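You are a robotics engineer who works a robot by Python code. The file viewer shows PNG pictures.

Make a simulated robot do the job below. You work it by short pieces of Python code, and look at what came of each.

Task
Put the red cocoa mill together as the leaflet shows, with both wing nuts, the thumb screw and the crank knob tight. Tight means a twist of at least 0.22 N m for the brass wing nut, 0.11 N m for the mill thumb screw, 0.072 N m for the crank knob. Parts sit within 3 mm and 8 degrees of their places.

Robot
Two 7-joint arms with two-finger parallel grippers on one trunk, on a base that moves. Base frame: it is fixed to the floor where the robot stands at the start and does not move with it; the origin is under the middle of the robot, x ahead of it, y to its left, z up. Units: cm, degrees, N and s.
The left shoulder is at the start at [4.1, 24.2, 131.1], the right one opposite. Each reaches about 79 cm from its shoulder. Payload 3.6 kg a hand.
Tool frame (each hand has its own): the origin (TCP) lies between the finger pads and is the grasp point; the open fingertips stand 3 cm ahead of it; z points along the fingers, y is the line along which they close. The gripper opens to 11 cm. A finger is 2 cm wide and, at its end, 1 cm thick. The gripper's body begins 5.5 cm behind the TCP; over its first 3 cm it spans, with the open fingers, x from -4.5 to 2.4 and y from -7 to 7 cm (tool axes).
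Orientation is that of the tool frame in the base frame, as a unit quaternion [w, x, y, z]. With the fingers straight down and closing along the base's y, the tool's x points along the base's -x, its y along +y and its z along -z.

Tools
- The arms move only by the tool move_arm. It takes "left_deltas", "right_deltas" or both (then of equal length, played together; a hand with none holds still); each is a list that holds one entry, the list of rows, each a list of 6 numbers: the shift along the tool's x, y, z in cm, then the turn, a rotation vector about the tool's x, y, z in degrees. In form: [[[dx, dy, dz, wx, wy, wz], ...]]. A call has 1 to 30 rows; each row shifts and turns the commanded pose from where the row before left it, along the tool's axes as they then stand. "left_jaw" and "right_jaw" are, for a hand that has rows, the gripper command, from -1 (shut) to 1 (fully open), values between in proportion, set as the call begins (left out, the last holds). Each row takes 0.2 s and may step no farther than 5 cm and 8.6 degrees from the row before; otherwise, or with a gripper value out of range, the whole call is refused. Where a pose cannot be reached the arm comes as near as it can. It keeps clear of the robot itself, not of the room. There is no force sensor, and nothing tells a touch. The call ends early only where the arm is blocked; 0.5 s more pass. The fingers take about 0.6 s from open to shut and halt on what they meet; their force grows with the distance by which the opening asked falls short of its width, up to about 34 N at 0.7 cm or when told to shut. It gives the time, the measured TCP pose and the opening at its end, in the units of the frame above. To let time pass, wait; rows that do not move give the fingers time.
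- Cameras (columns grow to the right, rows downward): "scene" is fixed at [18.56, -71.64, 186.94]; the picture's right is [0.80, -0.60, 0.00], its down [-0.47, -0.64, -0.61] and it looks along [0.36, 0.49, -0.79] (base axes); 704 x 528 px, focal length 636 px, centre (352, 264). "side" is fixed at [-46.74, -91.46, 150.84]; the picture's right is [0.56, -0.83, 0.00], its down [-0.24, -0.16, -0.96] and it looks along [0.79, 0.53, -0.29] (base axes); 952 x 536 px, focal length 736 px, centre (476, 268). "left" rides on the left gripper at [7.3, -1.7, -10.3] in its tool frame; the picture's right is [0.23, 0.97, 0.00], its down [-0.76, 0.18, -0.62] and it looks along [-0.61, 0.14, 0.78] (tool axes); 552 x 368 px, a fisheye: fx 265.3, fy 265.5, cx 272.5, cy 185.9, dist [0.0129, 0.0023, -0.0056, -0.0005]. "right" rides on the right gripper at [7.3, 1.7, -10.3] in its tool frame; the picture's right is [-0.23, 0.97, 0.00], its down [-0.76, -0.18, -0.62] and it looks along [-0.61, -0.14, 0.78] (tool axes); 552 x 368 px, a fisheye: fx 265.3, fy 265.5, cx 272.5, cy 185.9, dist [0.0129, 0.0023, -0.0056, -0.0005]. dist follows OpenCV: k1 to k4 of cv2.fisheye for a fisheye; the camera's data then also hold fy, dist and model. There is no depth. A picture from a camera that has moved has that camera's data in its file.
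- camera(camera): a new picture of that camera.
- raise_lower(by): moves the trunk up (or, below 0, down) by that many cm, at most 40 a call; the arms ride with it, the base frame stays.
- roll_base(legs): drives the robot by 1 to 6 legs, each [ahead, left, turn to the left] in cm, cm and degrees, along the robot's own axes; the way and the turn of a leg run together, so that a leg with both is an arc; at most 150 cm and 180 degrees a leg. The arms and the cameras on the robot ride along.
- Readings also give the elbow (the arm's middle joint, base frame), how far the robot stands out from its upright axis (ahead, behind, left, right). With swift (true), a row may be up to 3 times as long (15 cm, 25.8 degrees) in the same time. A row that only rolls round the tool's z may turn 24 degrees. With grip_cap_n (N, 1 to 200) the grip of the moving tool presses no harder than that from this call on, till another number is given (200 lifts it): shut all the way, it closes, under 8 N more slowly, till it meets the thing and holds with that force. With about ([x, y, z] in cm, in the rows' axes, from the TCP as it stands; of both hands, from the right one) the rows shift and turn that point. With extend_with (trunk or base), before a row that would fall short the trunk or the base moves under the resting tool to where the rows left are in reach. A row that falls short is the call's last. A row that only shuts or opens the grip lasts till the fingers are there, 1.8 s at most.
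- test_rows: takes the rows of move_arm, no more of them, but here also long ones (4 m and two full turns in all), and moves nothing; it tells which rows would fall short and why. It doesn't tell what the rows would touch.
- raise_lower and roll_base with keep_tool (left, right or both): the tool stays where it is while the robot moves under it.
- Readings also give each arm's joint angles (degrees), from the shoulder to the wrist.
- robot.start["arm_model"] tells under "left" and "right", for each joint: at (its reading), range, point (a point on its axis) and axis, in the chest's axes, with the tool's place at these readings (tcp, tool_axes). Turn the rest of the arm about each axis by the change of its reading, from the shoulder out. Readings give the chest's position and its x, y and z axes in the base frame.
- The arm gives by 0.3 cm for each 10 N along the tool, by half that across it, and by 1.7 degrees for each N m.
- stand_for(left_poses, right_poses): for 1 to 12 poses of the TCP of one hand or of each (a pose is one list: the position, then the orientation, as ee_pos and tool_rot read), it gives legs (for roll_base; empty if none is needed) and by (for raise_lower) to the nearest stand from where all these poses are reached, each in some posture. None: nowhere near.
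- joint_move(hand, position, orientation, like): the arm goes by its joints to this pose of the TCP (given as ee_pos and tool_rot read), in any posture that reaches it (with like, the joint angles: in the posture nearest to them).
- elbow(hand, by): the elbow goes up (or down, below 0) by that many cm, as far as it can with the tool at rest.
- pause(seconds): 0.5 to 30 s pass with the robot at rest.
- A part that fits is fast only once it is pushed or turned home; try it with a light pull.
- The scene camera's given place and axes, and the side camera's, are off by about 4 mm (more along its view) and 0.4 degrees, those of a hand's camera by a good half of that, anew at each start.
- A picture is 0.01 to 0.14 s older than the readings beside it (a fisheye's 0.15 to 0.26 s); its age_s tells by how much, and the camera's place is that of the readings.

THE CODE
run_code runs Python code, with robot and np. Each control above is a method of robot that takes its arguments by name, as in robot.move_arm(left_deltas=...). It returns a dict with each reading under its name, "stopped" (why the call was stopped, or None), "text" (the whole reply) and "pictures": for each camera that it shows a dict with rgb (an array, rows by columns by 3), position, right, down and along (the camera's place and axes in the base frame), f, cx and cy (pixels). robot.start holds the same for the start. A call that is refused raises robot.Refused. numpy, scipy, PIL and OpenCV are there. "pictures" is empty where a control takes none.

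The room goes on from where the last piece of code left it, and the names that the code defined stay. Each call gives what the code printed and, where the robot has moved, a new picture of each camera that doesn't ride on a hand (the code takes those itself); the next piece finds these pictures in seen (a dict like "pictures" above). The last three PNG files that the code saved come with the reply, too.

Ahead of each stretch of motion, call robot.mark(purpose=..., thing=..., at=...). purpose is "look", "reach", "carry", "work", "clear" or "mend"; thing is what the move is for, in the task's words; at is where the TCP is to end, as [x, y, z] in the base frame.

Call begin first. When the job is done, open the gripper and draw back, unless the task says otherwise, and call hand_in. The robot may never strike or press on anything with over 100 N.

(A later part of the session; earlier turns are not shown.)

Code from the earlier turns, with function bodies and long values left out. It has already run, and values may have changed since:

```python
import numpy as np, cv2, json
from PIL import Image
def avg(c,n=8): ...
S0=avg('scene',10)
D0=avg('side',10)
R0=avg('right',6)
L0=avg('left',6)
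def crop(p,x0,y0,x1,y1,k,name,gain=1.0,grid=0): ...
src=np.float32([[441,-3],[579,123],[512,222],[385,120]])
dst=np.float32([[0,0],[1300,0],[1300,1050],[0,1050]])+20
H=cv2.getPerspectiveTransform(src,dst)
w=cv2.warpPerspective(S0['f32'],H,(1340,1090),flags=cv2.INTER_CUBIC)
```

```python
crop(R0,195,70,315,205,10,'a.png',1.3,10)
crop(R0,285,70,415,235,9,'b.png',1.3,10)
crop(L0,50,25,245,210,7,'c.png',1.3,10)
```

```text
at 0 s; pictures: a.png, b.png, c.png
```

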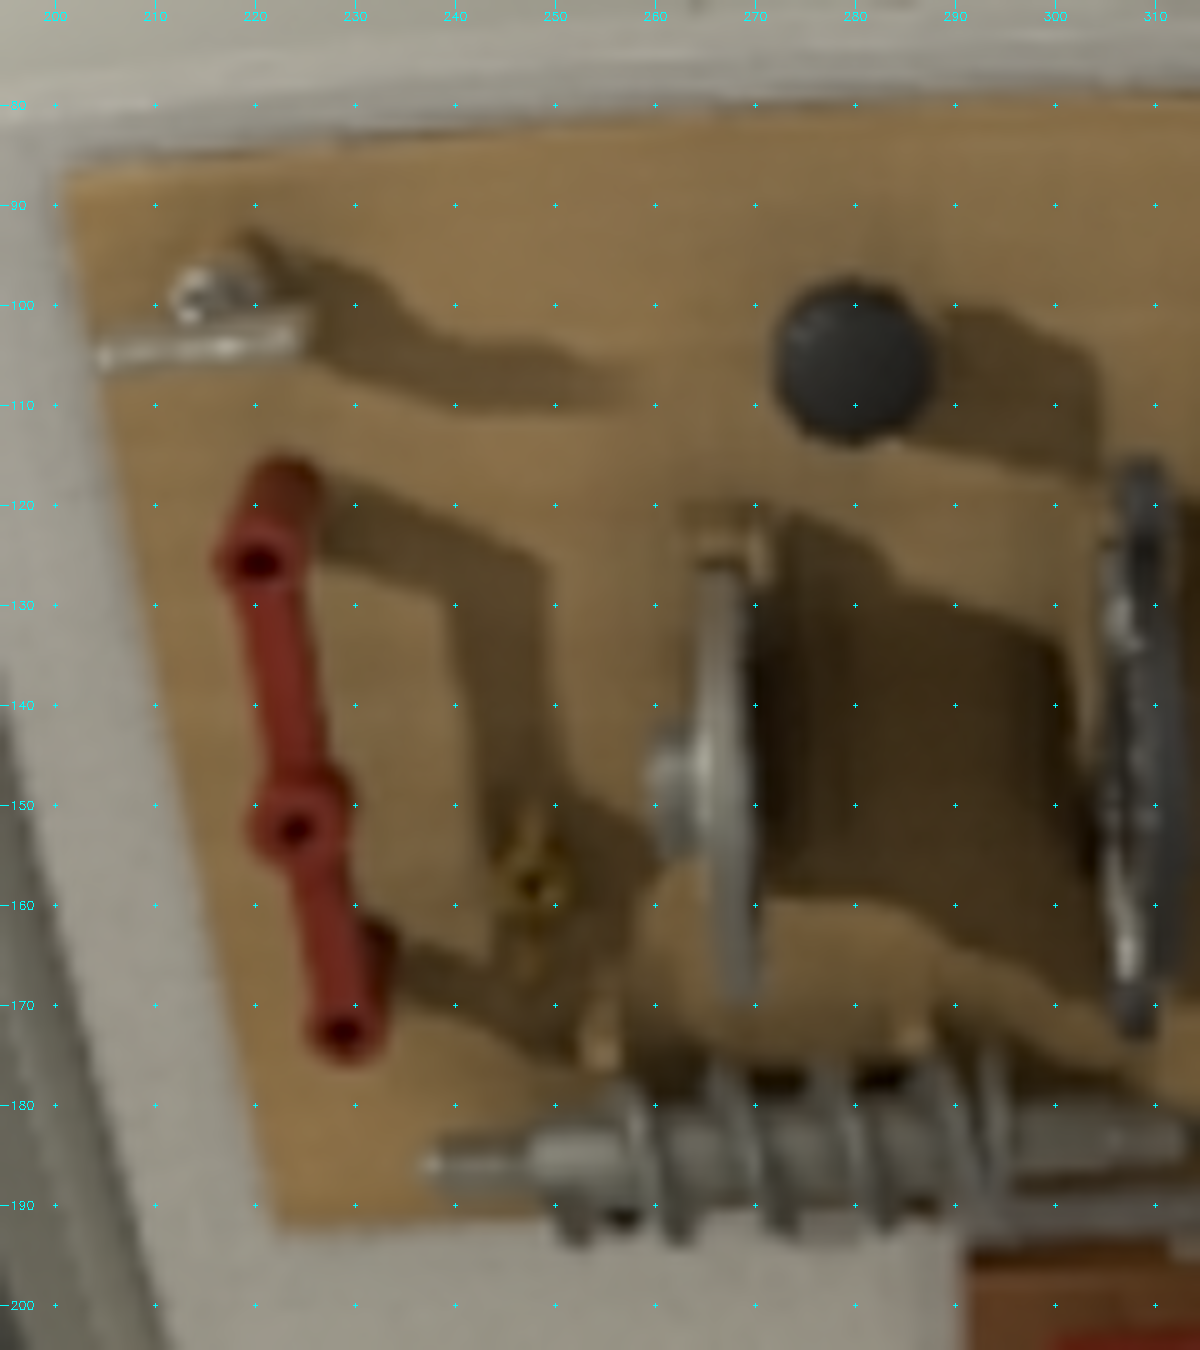

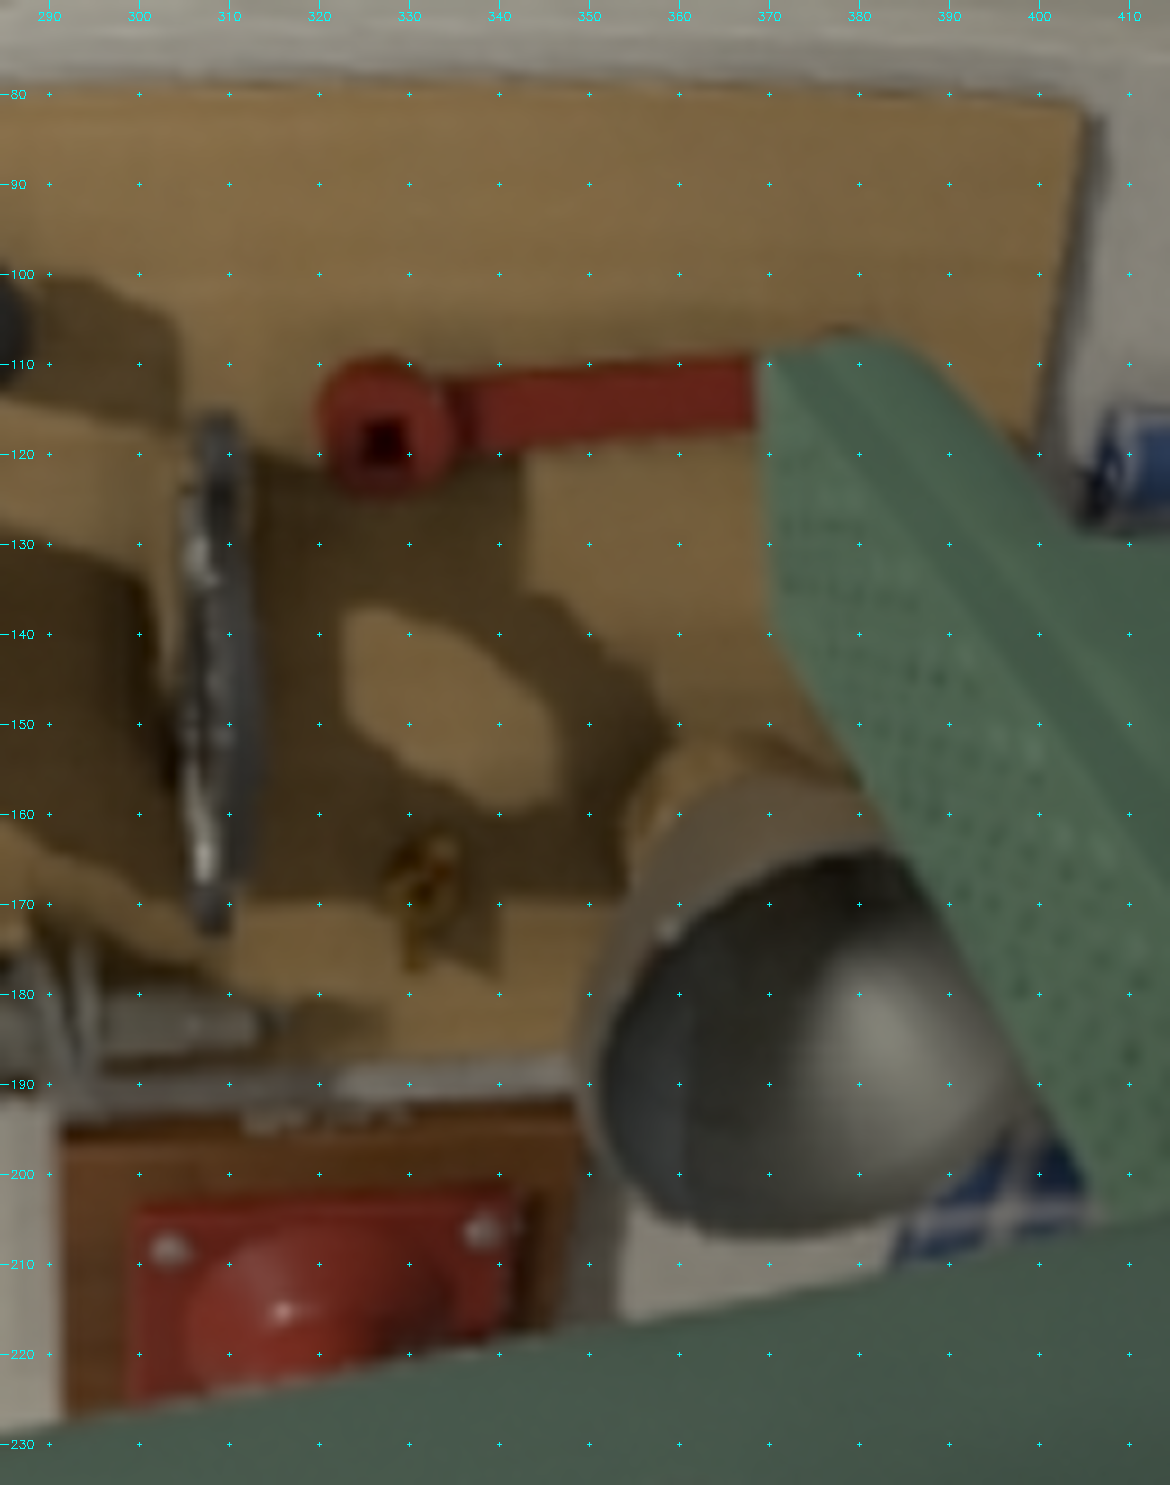

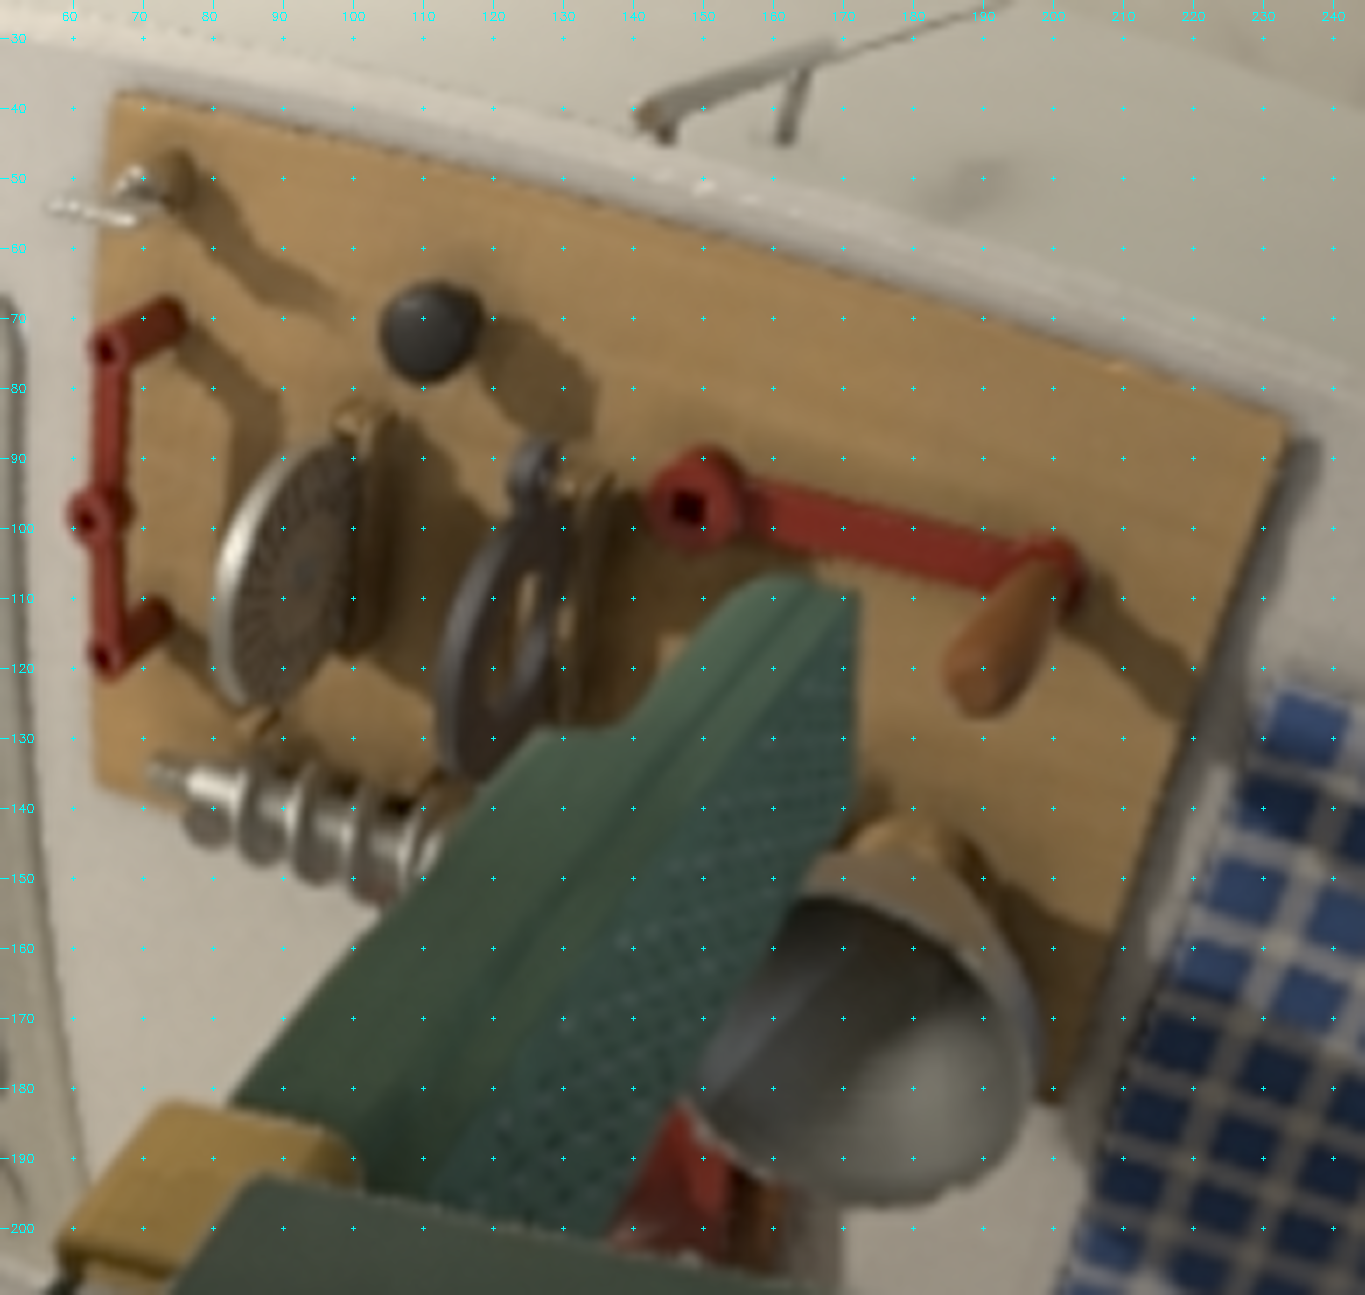

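```python
from scipy.spatial.transform import Rotation as Rot
from scipy.optimize import least_squares
np.set_printoptions(precision=2,suppress=True,linewidth=160)
CORR={c:np.zeros(6) for c in ['scene','side','left','right']}
for p,c in((S0,'scene'),(D0,'side'),(L0,'left'),(R0,'right')): p['cam']=c
def campose(p,corr=None):
    corr=CORR[p['cam']] if corr is None else corr
    R=np.array([p['right'],p['down'],p['along']],float).T
    U,_,Vt=np.linalg.svd(R); R=U@Vt
    return np.array(p['position'])+R@corr[:3], R@Rot.from_rotvec(np.radians(corr[3:6])).as_matrix()
def proj(p,X,corr=None):
    t,R=campose(p,corr); X=np.asarray(X,float); q=(X-t)@R
    if p.get('model')=='fisheye':
        r=np.hypot(q[...,0],q[...,1]); th=np.arctan2(r,q[...,2]); k=p['dist']
        td=th*(1+k[0]*th**2+k[1]*th**4+k[2]*th**6+k[3]*th**8); s=td/np.maximum(r,1e-9)
        return np.stack([p['f']*q[...,0]*s+p['cx']-0.5,p['fy']*q[...,1]*s+p['cy']-0.5],-1)
    return np.stack([p['f']*q[...,0]/q[...,2]+p['cx']-0.5,p['f']*q[...,1]/q[...,2]+p['cy']-0.5],-1)
def ray(p,uv,corr=None):
    t,R=campose(p,corr); uv=np.asarray(uv,float)
    x=(uv[...,0]+0.5-p['cx'])/p['f']; y=(uv[...,1]+0.5-p['cy'])/p.get('fy',p['f'])
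    if p.get('model')=='fisheye':
        td=np.hypot(x,y); th=td.copy(); k=p['dist']
        for i in range(12): th=td/(1+k[0]*th**2+k[1]*th**4+k[2]*th**6+k[3]*th**8)
        s=np.sin(th)/np.maximum(td,1e-9); d=np.stack([x*s,y*s,np.cos(th)],-1)
    else:
        d=np.stack([x,y,np.ones_like(x)],-1); d/=np.linalg.norm(d,axis=-1,keepdims=True)
    return t,d@R.T
def tri(obs):
    A=np.zeros((3,3)); b=np.zeros(3)
    for p,uv in obs:
        t,d=ray(p,uv); M=np.eye(3)-np.outer(d,d); A+=M; b+=M@t
    X=np.linalg.solve(A,b)
    r=least_squares(lambda X:np.concatenate([proj(p,X)-uv for p,uv in obs]),X)
    return r.x
def onplane(p,uv,n,c):
    t,d=ray(p,uv); n=np.asarray(n,float); s=(c-t@n)/(d@n); return t+d*np.asarray(s)[...,None]
def onz(p,uv,z): return onplane(p,uv,[0,0,1],z)
OBS={
'brA':[(S0,(393.4,445.4)),(D0,(569.5,424.0)),(R0,(220.3,125.7)),(L0,(64.7,74.6))],
'brC':[(S0,(426.3,426.9)),(D0,(590.7,406.3)),(R0,(224.0,152.4)),(L0,(62.0,98.6))],
'brB':[(S0,(457.0,413.2)),(D0,(610.2,399.3)),(R0,(228.8,172.7)),(L0,(64.5,118.6))],
'crH':[(S0,(334.6,340.8)),(D0,(473.0,390.5)),(R0,(327.0,118.8)),(L0,(147.7,96.8))],
'knob':[(S0,(342.0,391.3)),(D0,(500.7,410.0)),(R0,(279.6,106.6)),(L0,(110,73))],
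'bd1':[(D0,(559.3,471.5)),(R0,(201,87)),(L0,(66,38))],
'bd2':[(D0,(654,408.6)),(R0,(222,192.6)),(L0,(63.3,137))],
'bd3':[(R0,(405.3,81.5)),(L0,(233.5,85))],
's1':[(S0,(441.3,270.5)),(D0,(540,343.3)),(R0,(338.2,206.0))],
's2':[(S0,(468.2,306.4)),(D0,(576,355.7)),(R0,(303.3,208.3))],
's3':[(S0,(500.6,292.1)),(D0,(596.8,345.8))],
'stNt':[(S0,(494.3,282.3)),(D0,(600.5,284.2))],
'stFt':[(S0,(554.7,255.2)),(D0,(634.5,270.8))],
'stNb':[(S0,(476.2,259.8)),(D0,(577.5,279.0))],
'stFb':[(S0,(536.3,234.3)),(D0,(612.5,266))],
'bore':[(S0,(506.2,246.0)),(D0,(595.3,271.3))],
'throat':[(S0,(492.0,199.4)),(D0,(572.7,239.7))],
'hop':[(S0,(369.5,247.3)),(D0,(477.8,318.0))],
'augR':[(S0,(478.3,397.5)),(D0,(621,394.3)),(R0,(237,186)),(L0,(71,134.8))],
'augL':[(S0,(419.5,311.5)),(R0,(314,183.5))],
'earN':[(S0,(339.8,356.2)),(D0,(488.3,385.6))],
'earF':[(S0,(401,328.3)),(D0,(530.5,365.2))],
'hub':[(S0,(398.8,387.7)),(D0,(552,392.4))],
'wn1':[(S0,(430.2,403)),(R0,(247.5,157.8))],
'wn2':[(S0,(395.1,306.2)),(R0,(332,168))],
'tsL':[(S0,(360.3,447.7)),(D0,(541.3,425.7))],
'tsR':[(S0,(371.8,470.8)),(D0,(562,434.5)),(R0,(204.8,105.2)),(L0,(57.5,54))],
'handle':[(S0,(301.6,273.5)),(D0,(426,340)),(L0,(189.7,122))],
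}
KNOWN=[]  # (pic, uv, X, sigma)
def bundle(show=True):
    names=list(OBS); X0=np.array([tri(OBS[n]) for n in names]); cams=list(CORR)
    sig={'scene':[.3,.3,.5,.3,.3,.3],'side':[.3,.3,.5,.3,.3,.3],'left':[.17,.17,.25,.2,.2,.2],'right':[.17,.17,.25,.2,.2,.2]}
    def f(v):
        C={c:v[6*i:6*i+6] for i,c in enumerate(cams)}; X=v[24:].reshape(-1,3); r=[]
        for n,x in zip(names,X):
            for p,uv in OBS[n]: r.append((proj(p,x,C[p['cam']])-uv)/0.4)
        for p,uv,x,s in KNOWN: r.append((proj(p,x,C[p['cam']])-uv)/s)
        for c in cams: r.append(C[c]/np.array(sig[c]))
        return np.concatenate(r)
    r=least_squares(f,np.concatenate([np.concatenate([CORR[c] for c in cams]),X0.ravel()]),loss='soft_l1')
    for i,c in enumerate(cams): CORR[c]=r.x[6*i:6*i+6]
    PT=dict(zip(names,r.x[24:].reshape(-1,3)))
    if show:
        print(CORR)
        for n in names: print(n,PT[n],np.array([np.linalg.norm(proj(p,PT[n])-uv) for p,uv in OBS[n]]))
    return PT
PT=bundle()
crop(D0,395,95,520,235,9,'a.png',1.2,10)
crop(S0,190,220,310,360,9,'b.png',1.2,10)
```

```text
{'scene': array([ 0.03,  0.1 ,  0.04, -0.45,  0.11, -0.08]), 'side': array([-0.14, -0.01, -0.04,  0.1 ,  0.  , -0.19]), 'left': array([-0.  ,  0.01, -0.  ,  0.03,  0.04,  0.09]), 'right': array([-0.  ,  0.02,  0.02,  0.02,  0.14, -0.07])}
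brA [ 44.65 -47.32  95.51] [0.09 0.16 0.16 0.26]
brC [ 50.11 -48.24  96.4 ] [0.18 0.13 0.11 0.34]
brB [ 55.61 -49.15  95.56] [0.06 0.16 0.34 0.2 ]
crH [ 48.56 -26.94  93.86] [0.11 0.29 0.47 0.2 ]
knob [ 43.89 -35.46  94.7 ] [0.16 0.24 0.15 0.24]
bd1 [ 37.17 -49.57  91.92] [0.43 0.51 0.08]
bd2 [ 63.24 -53.99  92.04] [0.42 0.48 0.18]
bd3 [43.6  -9.73 92.92] [0.08 0.07]
s1 [ 72.44 -26.71  94.23] [0.1  0.19 0.31]
s2 [ 71.05 -35.32  94.23] [0.03 0.03 0.06]
s3 [ 77.71 -36.52  94.23] [0.05 0.06]
stNt [ 67.85 -40.89 110.45] [0.17 0.22]
stFt [ 78.77 -42.73 110.47] [0.25 0.39]
stNb [ 68.65 -36.13 110.32] [0.27 0.39]
stFb [ 79.61 -38.08 110.39] [0.21 0.3 ]
bore [ 74.03 -37.06 110.57] [0.11 0.14]
throat [ 75.11 -31.6  115.59] [0.01 0.01]
hop [ 61.67 -19.12 101.34] [0.1  0.11]
augR [ 60.57 -48.94  94.35] [0.27 0.14 0.38 0.23]
augL [ 62.89 -31.73  95.56] [0.29 0.37]
earN [ 46.69 -31.12  96.67] [0.41 0.52]
earF [ 57.86 -32.85  96.59] [0.11 0.12]
hub [ 50.86 -40.89  96.44] [0.18 0.2 ]
wn1 [ 54.32 -44.79  93.29] [0.13 0.19]
wn2 [ 61.54 -27.07  92.79] [0.01 0.01]
tsL [ 40.26 -44.9   96.44] [0.38 0.46]
tsR [ 39.64 -48.56  96.35] [0.53 0.61 0.42 0.58]
handle [ 49.62 -16.03 100.18] [0.34 0.48 0.42]
at 0 s; pictures: a.png, b.png
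```

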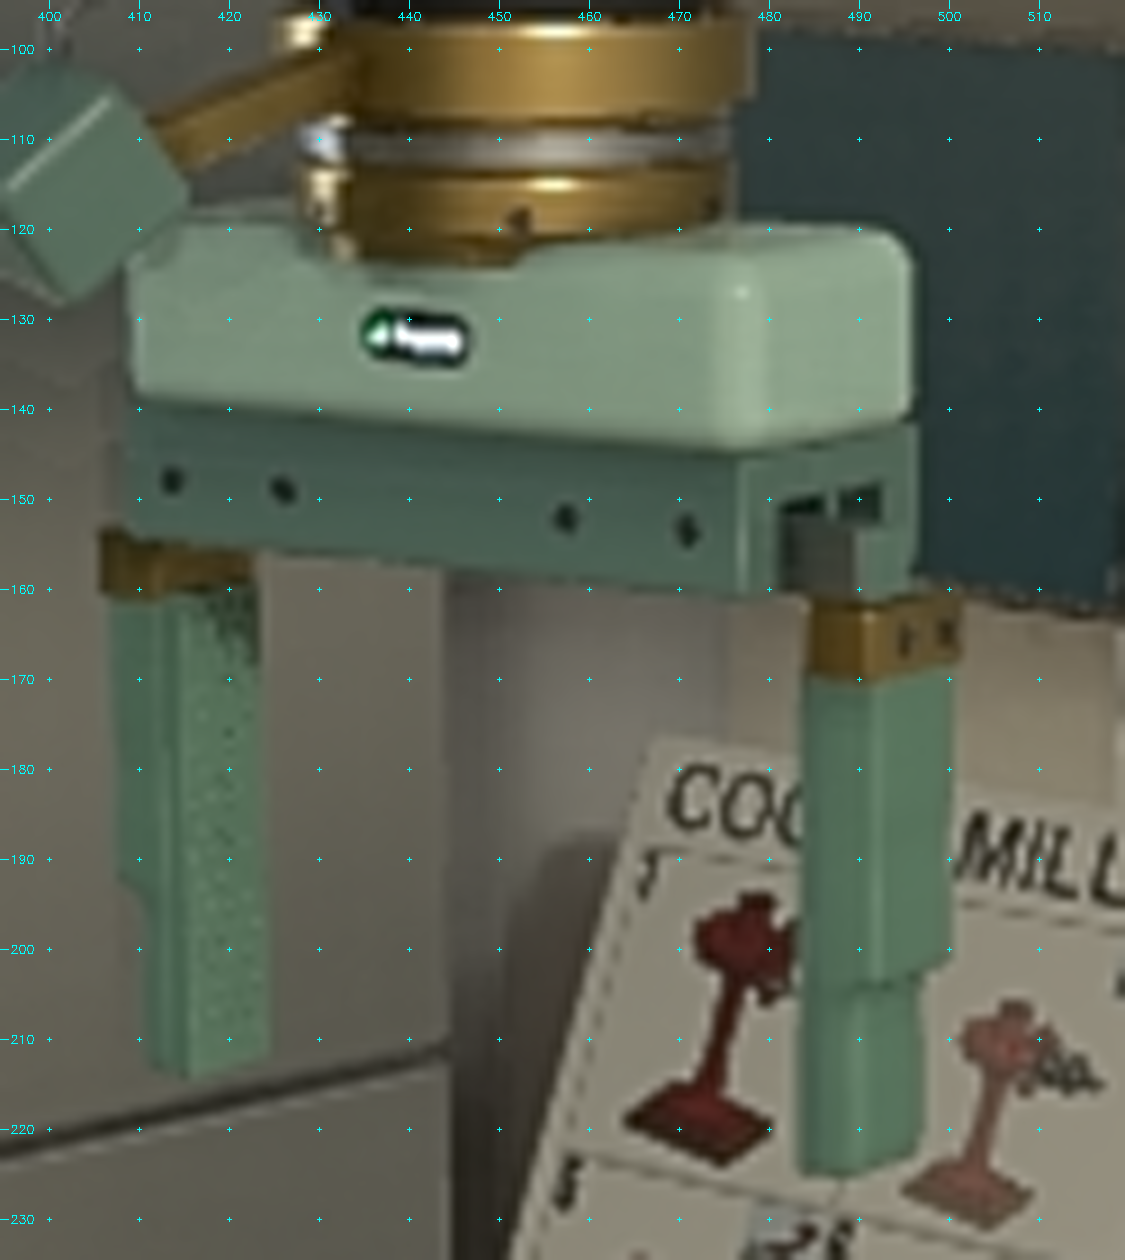

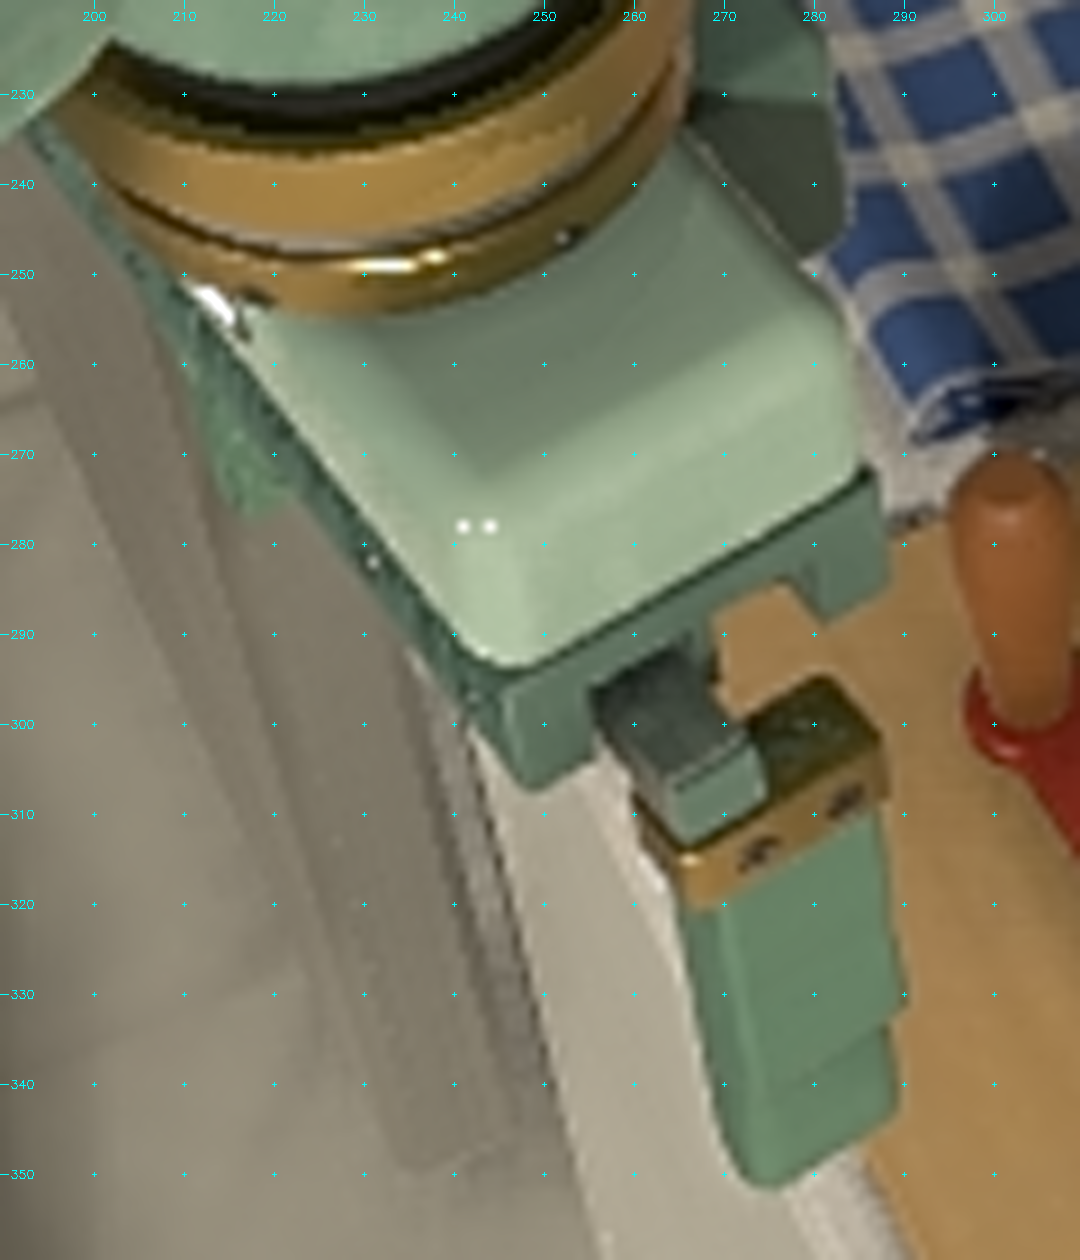

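```python
def q2R(q): return Rot.from_quat([q[1],q[2],q[3],q[0]]).as_matrix()
def R2q(R):
    q=Rot.from_matrix(R).as_quat(); return [q[3],q[0],q[1],q[2]]
ST=dict(robot.start)
def pose(h,s=None):
    s=ST if s is None else s
    return np.array(s[h+'_ee_pos'],float),q2R(s[h+'_tool_rot'])
def draw(p,x0,y0,x1,y1,k,name,curves=(),pts=(),gain=1.2,grid=10):
    b=crop(p,x0,y0,x1,y1,k,name,gain,grid)
    for c in curves:
        uv=(proj(p,np.array(c))-[x0,y0]+0.5)*k-0.5
        cv2.polylines(b,[np.int32(np.clip(uv,-5000,5000)*16)],False,(0,255,0),1,cv2.LINE_AA,4)
    for X in pts:
        uv=(proj(p,np.array(X))-[x0,y0]+0.5)*k-0.5
        cv2.drawMarker(b,(int(round(uv[0])),int(round(uv[1]))),(255,0,255),cv2.MARKER_CROSS,11,1)
    Image.fromarray(b).save(name); return b
def seg(a,b,n=12): return np.linspace(a,b,n)
def fingers(h,s=None):
    s=ST if s is None else s
    t,R=pose(h,s); w=s[h+'_gripper_width']/2; cs=[]
    for sg in(1,-1):
        c=np.array([[-1,w,3],[1,w,3],[1,w+1,3],[-1,w+1,3],[-1,w,3]])*[1,sg,1]; cs.append(t+c@R.T)
        for x in(-1,1): cs.append(t+seg([x,sg*w,3],[x,sg*w,-4.5])@R.T)
    return cs
draw(D0,395,135,520,235,9,'a.png',fingers('right'))
draw(S0,190,240,310,360,9,'b.png',fingers('right'))
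draw(R0,80,80,480,280,3,'c.png',fingers('right'),grid=0)
ang=np.radians(-9.5); U=np.array([np.cos(ang),np.sin(ang),0]); V=np.array([-np.sin(ang),np.cos(ang),0]); Z=np.array([0,0,1.]); M=np.array([U,V,Z]).T
def uvz(X): return np.asarray(X)@M
def xyz(*a): return M@np.array(a if len(a)==3 else a[0],float)
for n in PT: print(n,uvz(PT[n]))
print('cab handle',uvz(tri([(S0,(513,76)),(D0,(587,64))])))
print('leaflet TR',uvz(tri([(S0,(579,123)),(D0,(610.5,200))])),'BL',uvz(tri([(S0,(386,120)),(D0,(436,291))])))
print('counter corner',uvz(onz(D0,(271,342),91.3)), 'sink', uvz(onz(D0,(617,462),91.5)),uvz(onz(D0,(753,363),91.5)),'faucet',uvz(onz(D0,(903,415),91.5)))
```

```text
brA [ 51.85 -39.3   95.51]
brC [ 57.38 -39.31  96.4 ]
brB [ 62.96 -39.3   95.56]
crH [ 52.34 -18.55  93.86]
knob [ 49.14 -27.73  94.7 ]
bd1 [ 44.85 -42.76  91.92]
bd2 [ 71.28 -42.81  92.04]
bd3 [44.61 -2.4  92.92]
s1 [ 75.86 -14.39  94.23]
s2 [ 75.9  -23.11  94.23]
s3 [ 82.67 -23.19  94.23]
stNt [ 73.67 -29.13 110.45]
stFt [ 84.75 -29.14 110.47]
stNb [ 73.67 -24.31 110.32]
stFb [ 84.8  -24.42 110.39]
bore [ 79.13 -24.33 110.57]
throat [ 79.29 -18.77 115.59]
hop [ 63.98  -8.68 101.34]
augR [ 67.81 -38.27  94.35]
augL [ 67.26 -20.91  95.56]
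earN [ 51.19 -22.99  96.67]
earF [ 62.48 -22.85  96.59]
hub [ 56.91 -31.94  96.44]
wn1 [ 60.97 -35.21  93.29]
wn2 [ 65.16 -16.54  92.79]
tsL [ 47.12 -37.63  96.44]
tsR [ 47.11 -41.35  96.35]
handle [ 51.58  -7.62 100.18]
cab handle [ 68.31 -28.11 147.89]
leaflet TR [ 98.08 -14.38 119.83] BL [88.05 28.14 92.2 ]
counter corner [43.13 30.88 91.3 ] sink [ 53.43 -47.04  91.5 ] [102.14 -46.53  91.5 ] faucet [ 99.05 -73.74  91.5 ]
at 0 s; pictures: a.png, b.png, c.png
```

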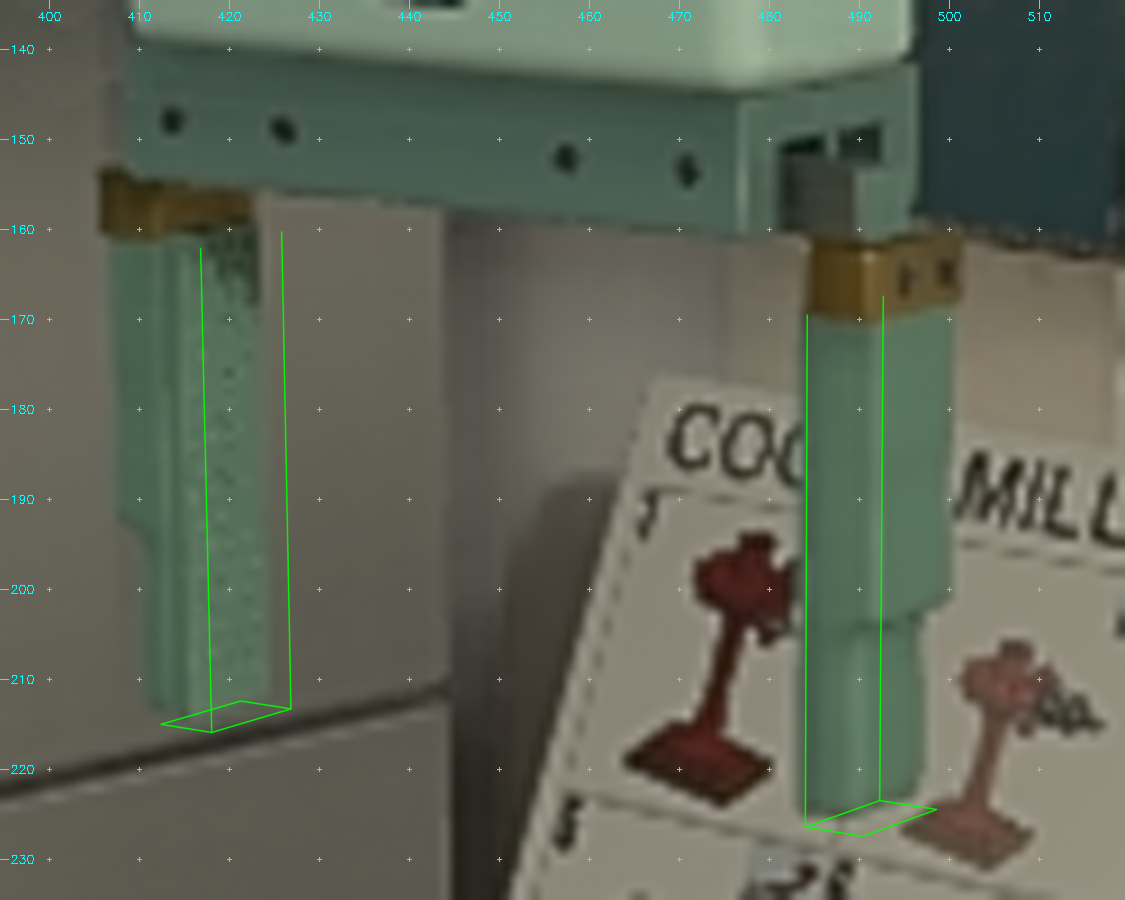

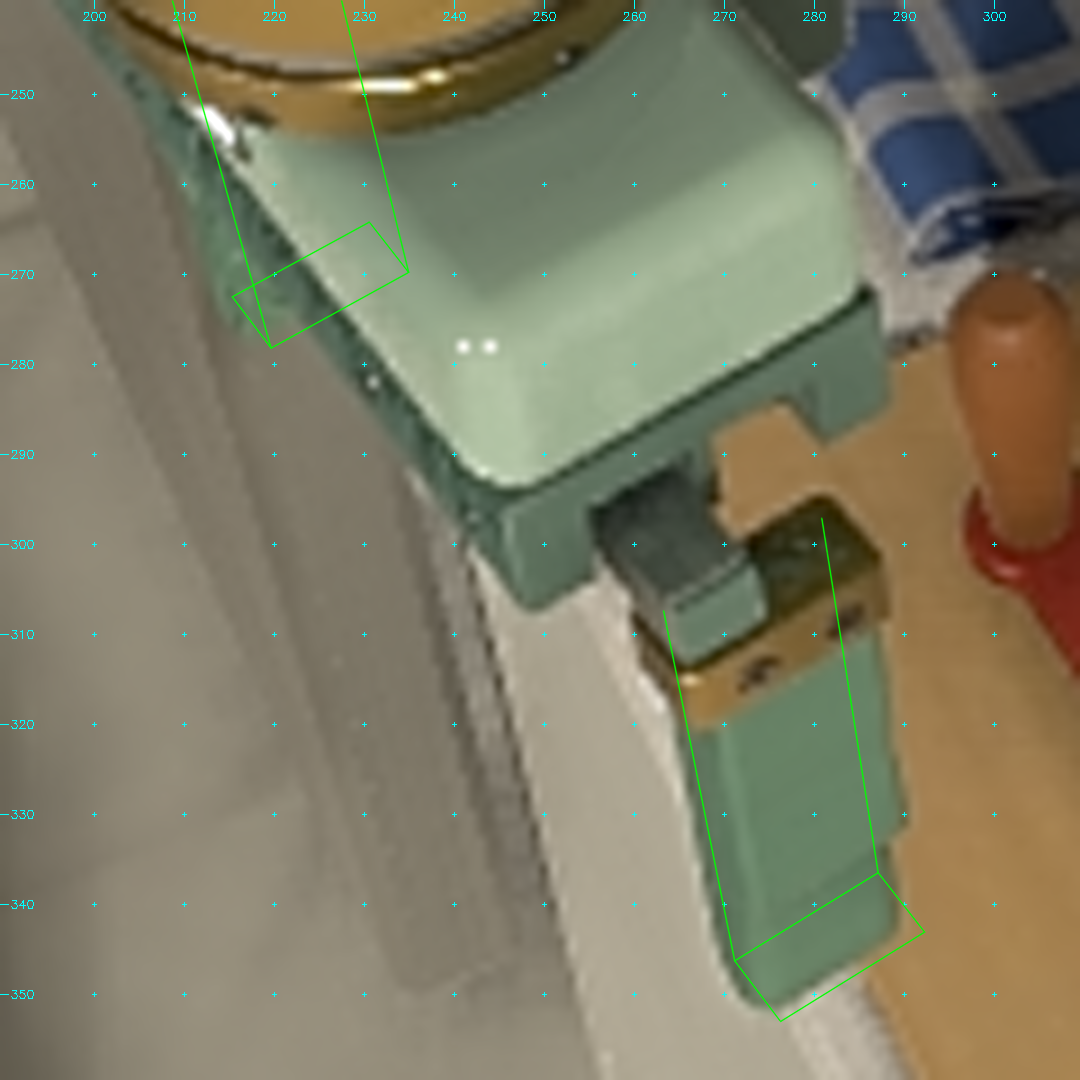

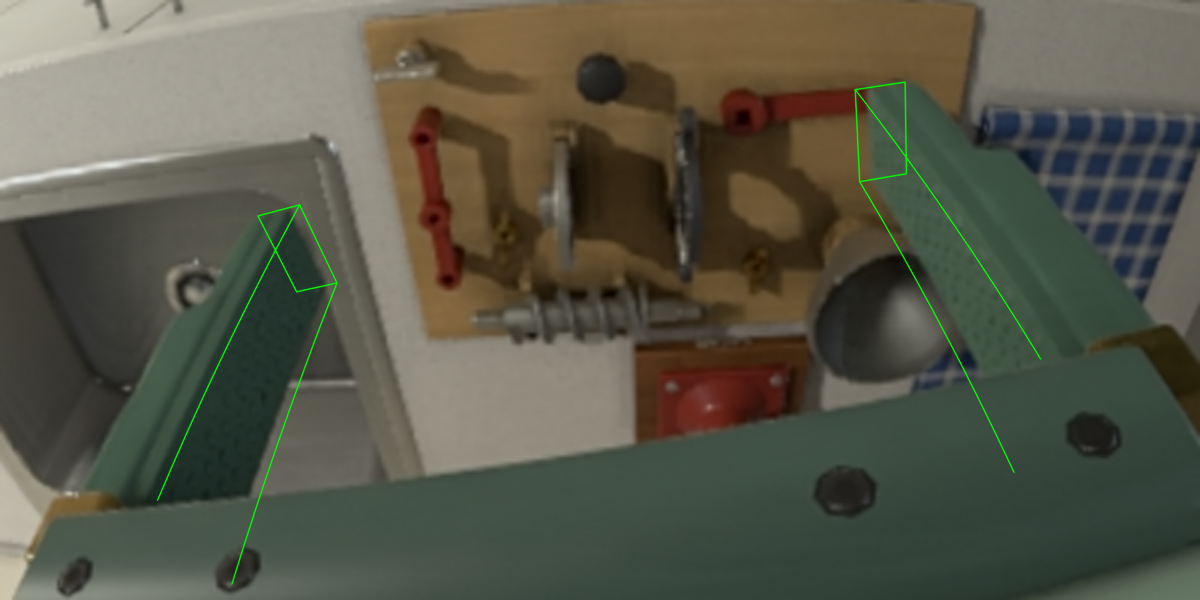

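```python
print('cab bottom',uvz(onplane(D0,(620,82),U,71.5)),uvz(onplane(D0,(900,91),U,71.5)))
def Rz_x(z,x):
    z=np.array(z,float); z/=np.linalg.norm(z); x=np.array(x,float); x=x-z*(x@z); x/=np.linalg.norm(x); return np.array([x,np.cross(z,x),z]).T
def rot(ax,deg): return Rot.from_rotvec(np.radians(deg)*np.asarray(ax,float)/np.linalg.norm(ax)).as_matrix()
def P7(p,R): return [float(v) for v in list(p)+R2q(R)]
rp=[P7(xyz(84.8,-33,110.5),Rz_x(V,Z)),P7(xyz(84.8,-40,110.5),Rz_x(V,Z)),P7(xyz(47,-39.5,98),Rz_x(-Z,V)),P7(xyz(79.2,-26,112),Rz_x(-Z,-U))]
lp=[P7(xyz(79.2,-6,110.5),Rz_x(-V,Z)),P7(xyz(52,-18.5,96),Rz_x(-Z,V))]
for kw in (dict(right_poses=rp),dict(left_poses=lp),dict(left_poses=lp,right_poses=rp)):
    r=robot.stand_for(**kw); print({k:v for k,v in r.items() if k!='pictures'})
crop(S0,0,300,330,528,3,'a.png',1.4,20)
```

```text
cab bottom [ 71.5  -32.15 145.22] [ 71.5  -72.08 145.55]
{'stopped': None, 'text': 'legs: [[15.0, -15.0, 0.0], [0.0, 0.0, 30.0]]\nby: -30.0', 'legs': [[15.0, -15.0, 0.0], [0.0, 0.0, 30.0]], 'by': -30.0}
{'stopped': None, 'text': 'legs: [[15.0, -7.5, 0.0], [0.0, 0.0, -15.0]]\nby: -30.0', 'legs': [[15.0, -7.5, 0.0], [0.0, 0.0, -15.0]], 'by': -30.0}
{'stopped': None, 'text': 'legs: None\nby: None', 'legs': None, 'by': None}
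at 0 s; pictures: scene, side, a.png
```

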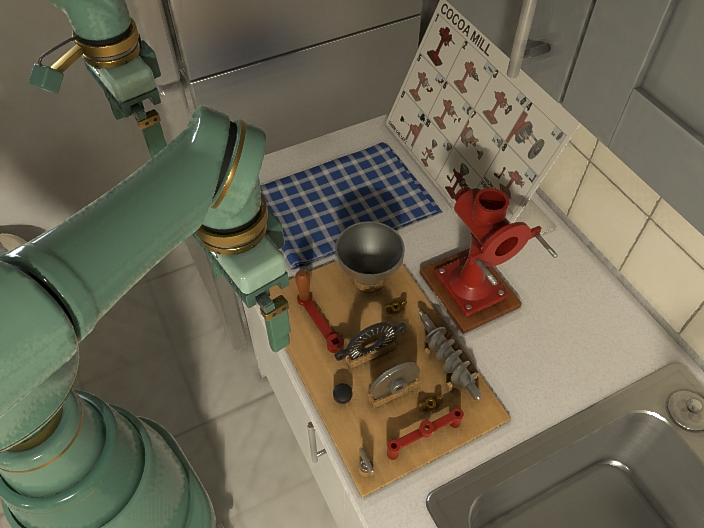

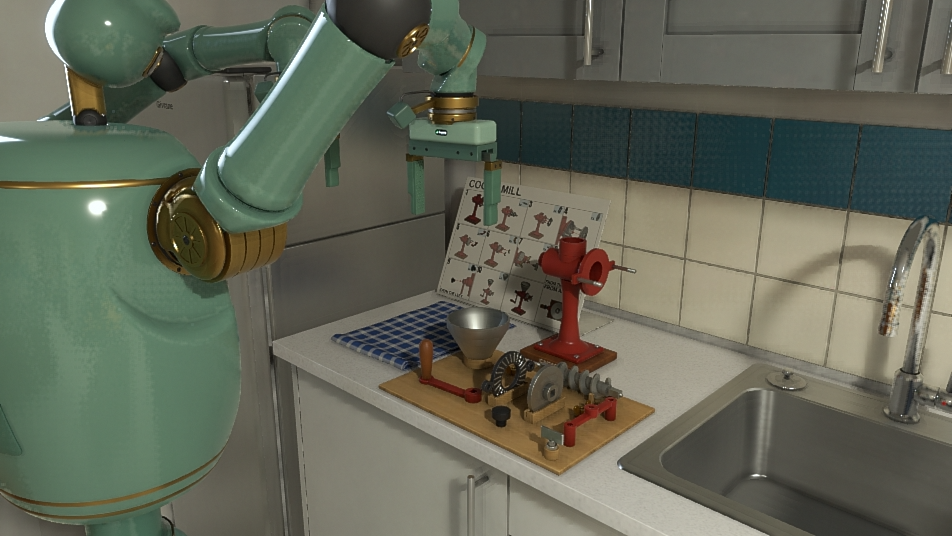

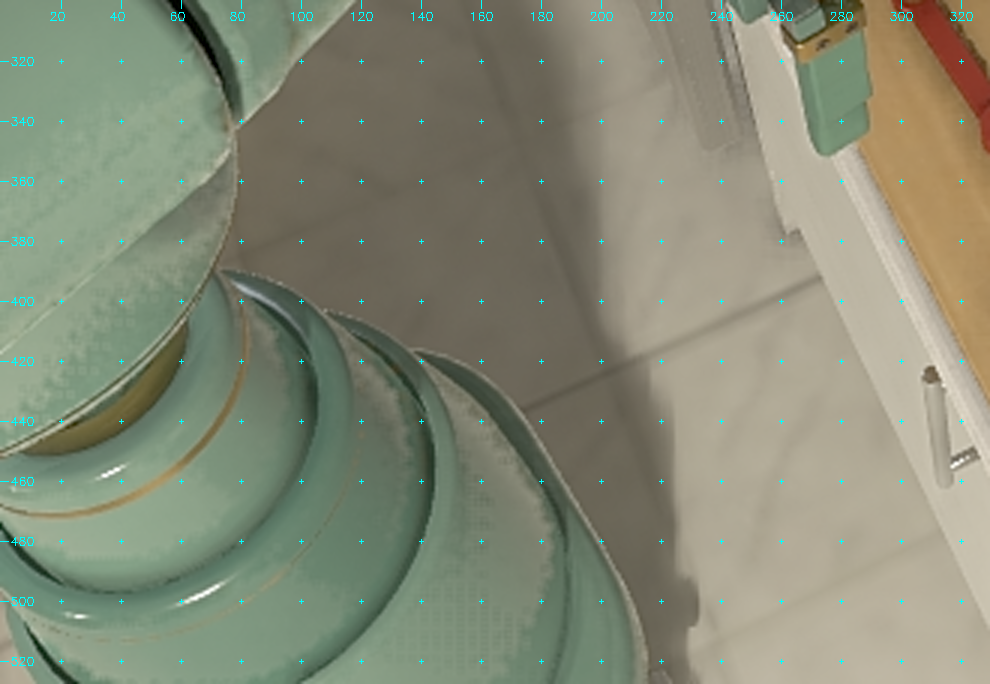

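```python
for z in (15,22,28):
    print(z,[onz(S0,uv,z).round(1) for uv in [(140,416),(165,425),(182,444),(205,485),(213,510),(215,527)]])
print('door handle',uvz(tri([(S0,(310,424.5)),(D0,(471,476))])))
def rows_between(p0,R0,p1,R1,n):
    rows=[]; rv=Rot.from_matrix(R0.T@R1).as_rotvec(); pc,Rc=p0,R0
    for i in range(1,n+1):
        p=p0+(p1-p0)*i/n; R=R0@Rot.from_rotvec(rv*i/n).as_matrix()
        rows.append([float(x) for x in list(Rc.T@(p-pc))+list(np.degrees(Rot.from_matrix(Rc.T@R).as_rotvec()))]); pc,Rc=p,R
    return rows
p0,Rr0=pose('right')
for z in (90,100,110,120):
  for x in (80,84,88,92,96,100):
    r=robot.test_rows(right_deltas=[rows_between(p0,Rr0,np.array([x,-24.2,z]),Rz_x([1,0,0],[0,0,-1]),1)])
    print(x,z,r['text'][:400].replace('\n',' | '))
```

```text
15 [array([14.8, 24.1, 15. ]), array([19.3, 17.4, 15. ]), array([20.6,  9.6, 15. ]), array([20.3, -4.3, 15. ]), array([ 18.8, -11.3,  15. ]), array([ 17.1, -15.3,  15. ])]
22 [array([15. , 20.2, 22. ]), array([19.3, 13.8, 22. ]), array([20.5,  6.2, 22. ]), array([20.2, -7. , 22. ]), array([ 18.8, -13.7,  22. ]), array([ 17.2, -17.6,  22. ])]
28 [array([15.1, 16.9, 28. ]), array([19.3, 10.7, 28. ]), array([20.5,  3.4, 28. ]), array([20.1, -9.4, 28. ]), array([ 18.8, -15.8,  28. ]), array([ 17.2, -19.6,  28. ])]
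door handle [ 43.72 -26.28  84.43]
80 90 right hand would fall short: row 1 (row 1: joint 1, 2 at its end (1 is at the shoulder); short by 24.7 cm and 35.0 degrees; the last pose is in reach with the trunk moved by -20.0 cm; with extend_with the robot looks for a place from which the rows are in reach)
84 90 right hand would fall short: row 1 (row 1: joint 1, 2 at its end (1 is at the shoulder); short by 27.3 cm and 37.0 degrees; the last pose is in reach with the trunk moved by -25.0 cm; with extend_with the robot looks for a place from which the rows are in reach)
88 90 right hand would fall short: row 1 (row 1: joint 1, 2 at its end (1 is at the shoulder); short by 30.1 cm and 38.0 degrees; the last pose is in reach with the trunk moved by -30.0 cm; with extend_with the robot looks for a place from which the rows are in reach)
92 90 right hand would fall short: row 1 (row 1: joint 1, 2 at its end (1 is at the shoulder); short by 33.1 cm and 41.0 degrees; the last pose is in reach with the trunk moved by -40.0 cm; with extend_with the robot looks for a place from which the rows are in reach)
96 90 right hand would fall short: row 1 (row 1: joint 1, 2 at its end (1 is at the shoulder); short by 36.3 cm and 42.0 degrees; the last pose is in reach with the trunk moved by -40.0 cm; with extend_with the robot looks for a place from which the rows are in reach)
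100 90 right hand would fall short: row 1 (row 1: joint 1, 2 at its end (1 is at the shoulder); short by 39.6 cm and 44.0 degrees; no clear posture reaches the last pose from here; it does with the base 20.0 cm ahead and 0.0 to the left and the trunk moved by -30.0; with extend_with the robot looks for a place from which the rows are in reach)
80 100 right hand would fall short: row 1 (row 1: joint 1, 2 at its end (1 is at the shoulder); short by 18.5 cm and 28.0 degrees; the last pose is in reach with the trunk moved by -15.0 cm; with extend_with the robot looks for a place from which the rows are in reach)
84 100 right hand would fall short: row 1 (row 1: joint 1, 2 at its end (1 is at the shoulder); short by 21.3 cm and 32.0 degrees; the last pose is in reach with the trunk moved by -20.0 cm; with extend_with the robot looks for a place from which the rows are in reach)
88 100 right hand would fall short: row 1 (row 1: joint 1, 2 at its end (1 is at the shoulder); short by 24.3 cm and 34.0 degrees; the last pose is in reach with the trunk moved by -30.0 cm; with extend_with the robot looks for a place from which the rows are in reach)
92 100 right hand would fall short: row 1 (row 1: joint 1, 2 at its end (1 is at the shoulder); short by 27.6 cm and 36.0 degrees; the last pose is in reach with the trunk moved by -40.0 cm; with extend_with the robot looks for a place from which the rows are in reach)
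96 100 right hand would fall short: row 1 (row 1: joint 1, 2 at its end (1 is at the shoulder); short by 31.0 cm and 39.0 degrees; the last pose is in reach with the trunk moved by -40.0 cm; with extend_with the robot looks for a place from which the rows are in reach)
100 100 right hand would fall short: row 1 (row 1: joint 1, 2 at its end (1 is at the shoulder); short by 34.7 cm and 42.0 degrees; no clear posture reaches the last pose from here; it does with the base 20.0 cm ahead and 0.0 to the left and the trunk moved by -15.0; with extend_with the robot looks for a place from which the rows are in reach)
80 110 right hand would fall short: row 1 (row 1: joint 1, 2 at its end (1 is at the shoulder); short by 13.2 cm and 22.0 degrees; the last pose is in reach with the trunk moved by -10.0 cm; with extend_with the robot looks for a place from which the rows are in reach)
84 110 right hand would fall short: row 1 (row 1: joint 1, 2 at its end (1 is at the shoulder); short by 16.2 cm and 25.0 degrees; the last pose is in reach with the trunk moved by -20.0 cm; with extend_with the robot looks for a place from which the rows are in reach)
88 110 right hand would fall short: row 1 (row 1: joint 1, 2 at its end (1 is at the shoulder); short by 19.5 cm and 29.0 degrees; the last pose is in reach with the trunk moved by -30.0 cm; with extend_with the robot looks for a place from which the rows are in reach)
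92 110 right hand would fall short: row 1 (row 1: joint 1, 2 at its end (1 is at the shoulder); short by 23.1 cm and 33.0 degrees; the last pose is in reach with the trunk moved by -30.0 cm; with extend_with the robot looks for a place from which the rows are in reach)
96 110 right hand would fall short: row 1 (row 1: joint 1, 2 at its end (1 is at the shoulder); short by 26.9 cm and 36.0 degrees; no clear posture reaches the last pose from here; it does with the base 10.0 cm ahead and 0.0 to the left and the trunk moved by -30.0; with extend_with the robot looks for a place from which the rows are in reach)
100 110 right hand would fall short: row 1 (row 1: joint 1, 2 at its end (1 is at the shoulder); short by 30.9 cm and 39.0 degrees; no clear posture reaches the last pose from here; it does with the base 20.0 cm ahead and 0.0 to the left and the trunk moved by -15.0; with extend_with the robot looks for a place from which the rows are in reach)
80 120 right hand would fall short: row 1 (row 1: joint 1, 2 at its end (1 is at the shoulder); short by 8.9 cm and 16.0 degrees; another posture of the arm reaches the last pose; with extend_with the robot looks for a place from which the rows are in reach)
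84 120 right hand would fall short: row 1 (row 1: joint 1, 2 at its end (1 is at the shoulder); short by 12.3 cm and 20.0 degrees; the last pose is in reach with the trunk moved by -5.0 cm; with extend_with the robot looks for a place from which the rows are in reach)
88 120 right hand would fall short: row 1 (row 1: joint 1, 2 at its end (1 is at the shoulder); short by 16.0 cm and 25.0 degrees; the last pose is in reach with the trunk moved by -20.0 cm; with extend_with the robot looks for a place from which the rows are in reach)
92 120 right hand would fall short: row 1 (row 1: joint 1, 2 at its end (1 is at the shoulder); short by 20.0 cm and 30.0 degrees; no clear posture reaches the last pose from here; it does with the base 10.0 cm ahead and 0.0 to the left and the trunk moved by -15.0; with extend_with the robot looks for a place from which the rows are in reach)
96 120 right hand would fall short: row 1 (row 1: joint 1, 2 at its end (1 is at the shoulder); short by 24.2 cm and 34.0 degrees; no clear posture reaches the last pose from here; it does with the base 20.0 cm ahead and 0.0 to the left; with extend_with the robot looks for a place from which the rows are in reach)
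100 120 right hand would fall short: row 1 (row 1: joint 1, 2 at its end (1 is at the shoulder); short by 28.5 cm and 37.0 degrees; no clear posture reaches the last pose from here; it does with the base 20.0 cm ahead and 0.0 to the left and the trunk moved by -15.0; with extend_with the robot looks for a place from which the rows are in reach)
at 0 s; pictures: scene, side
```

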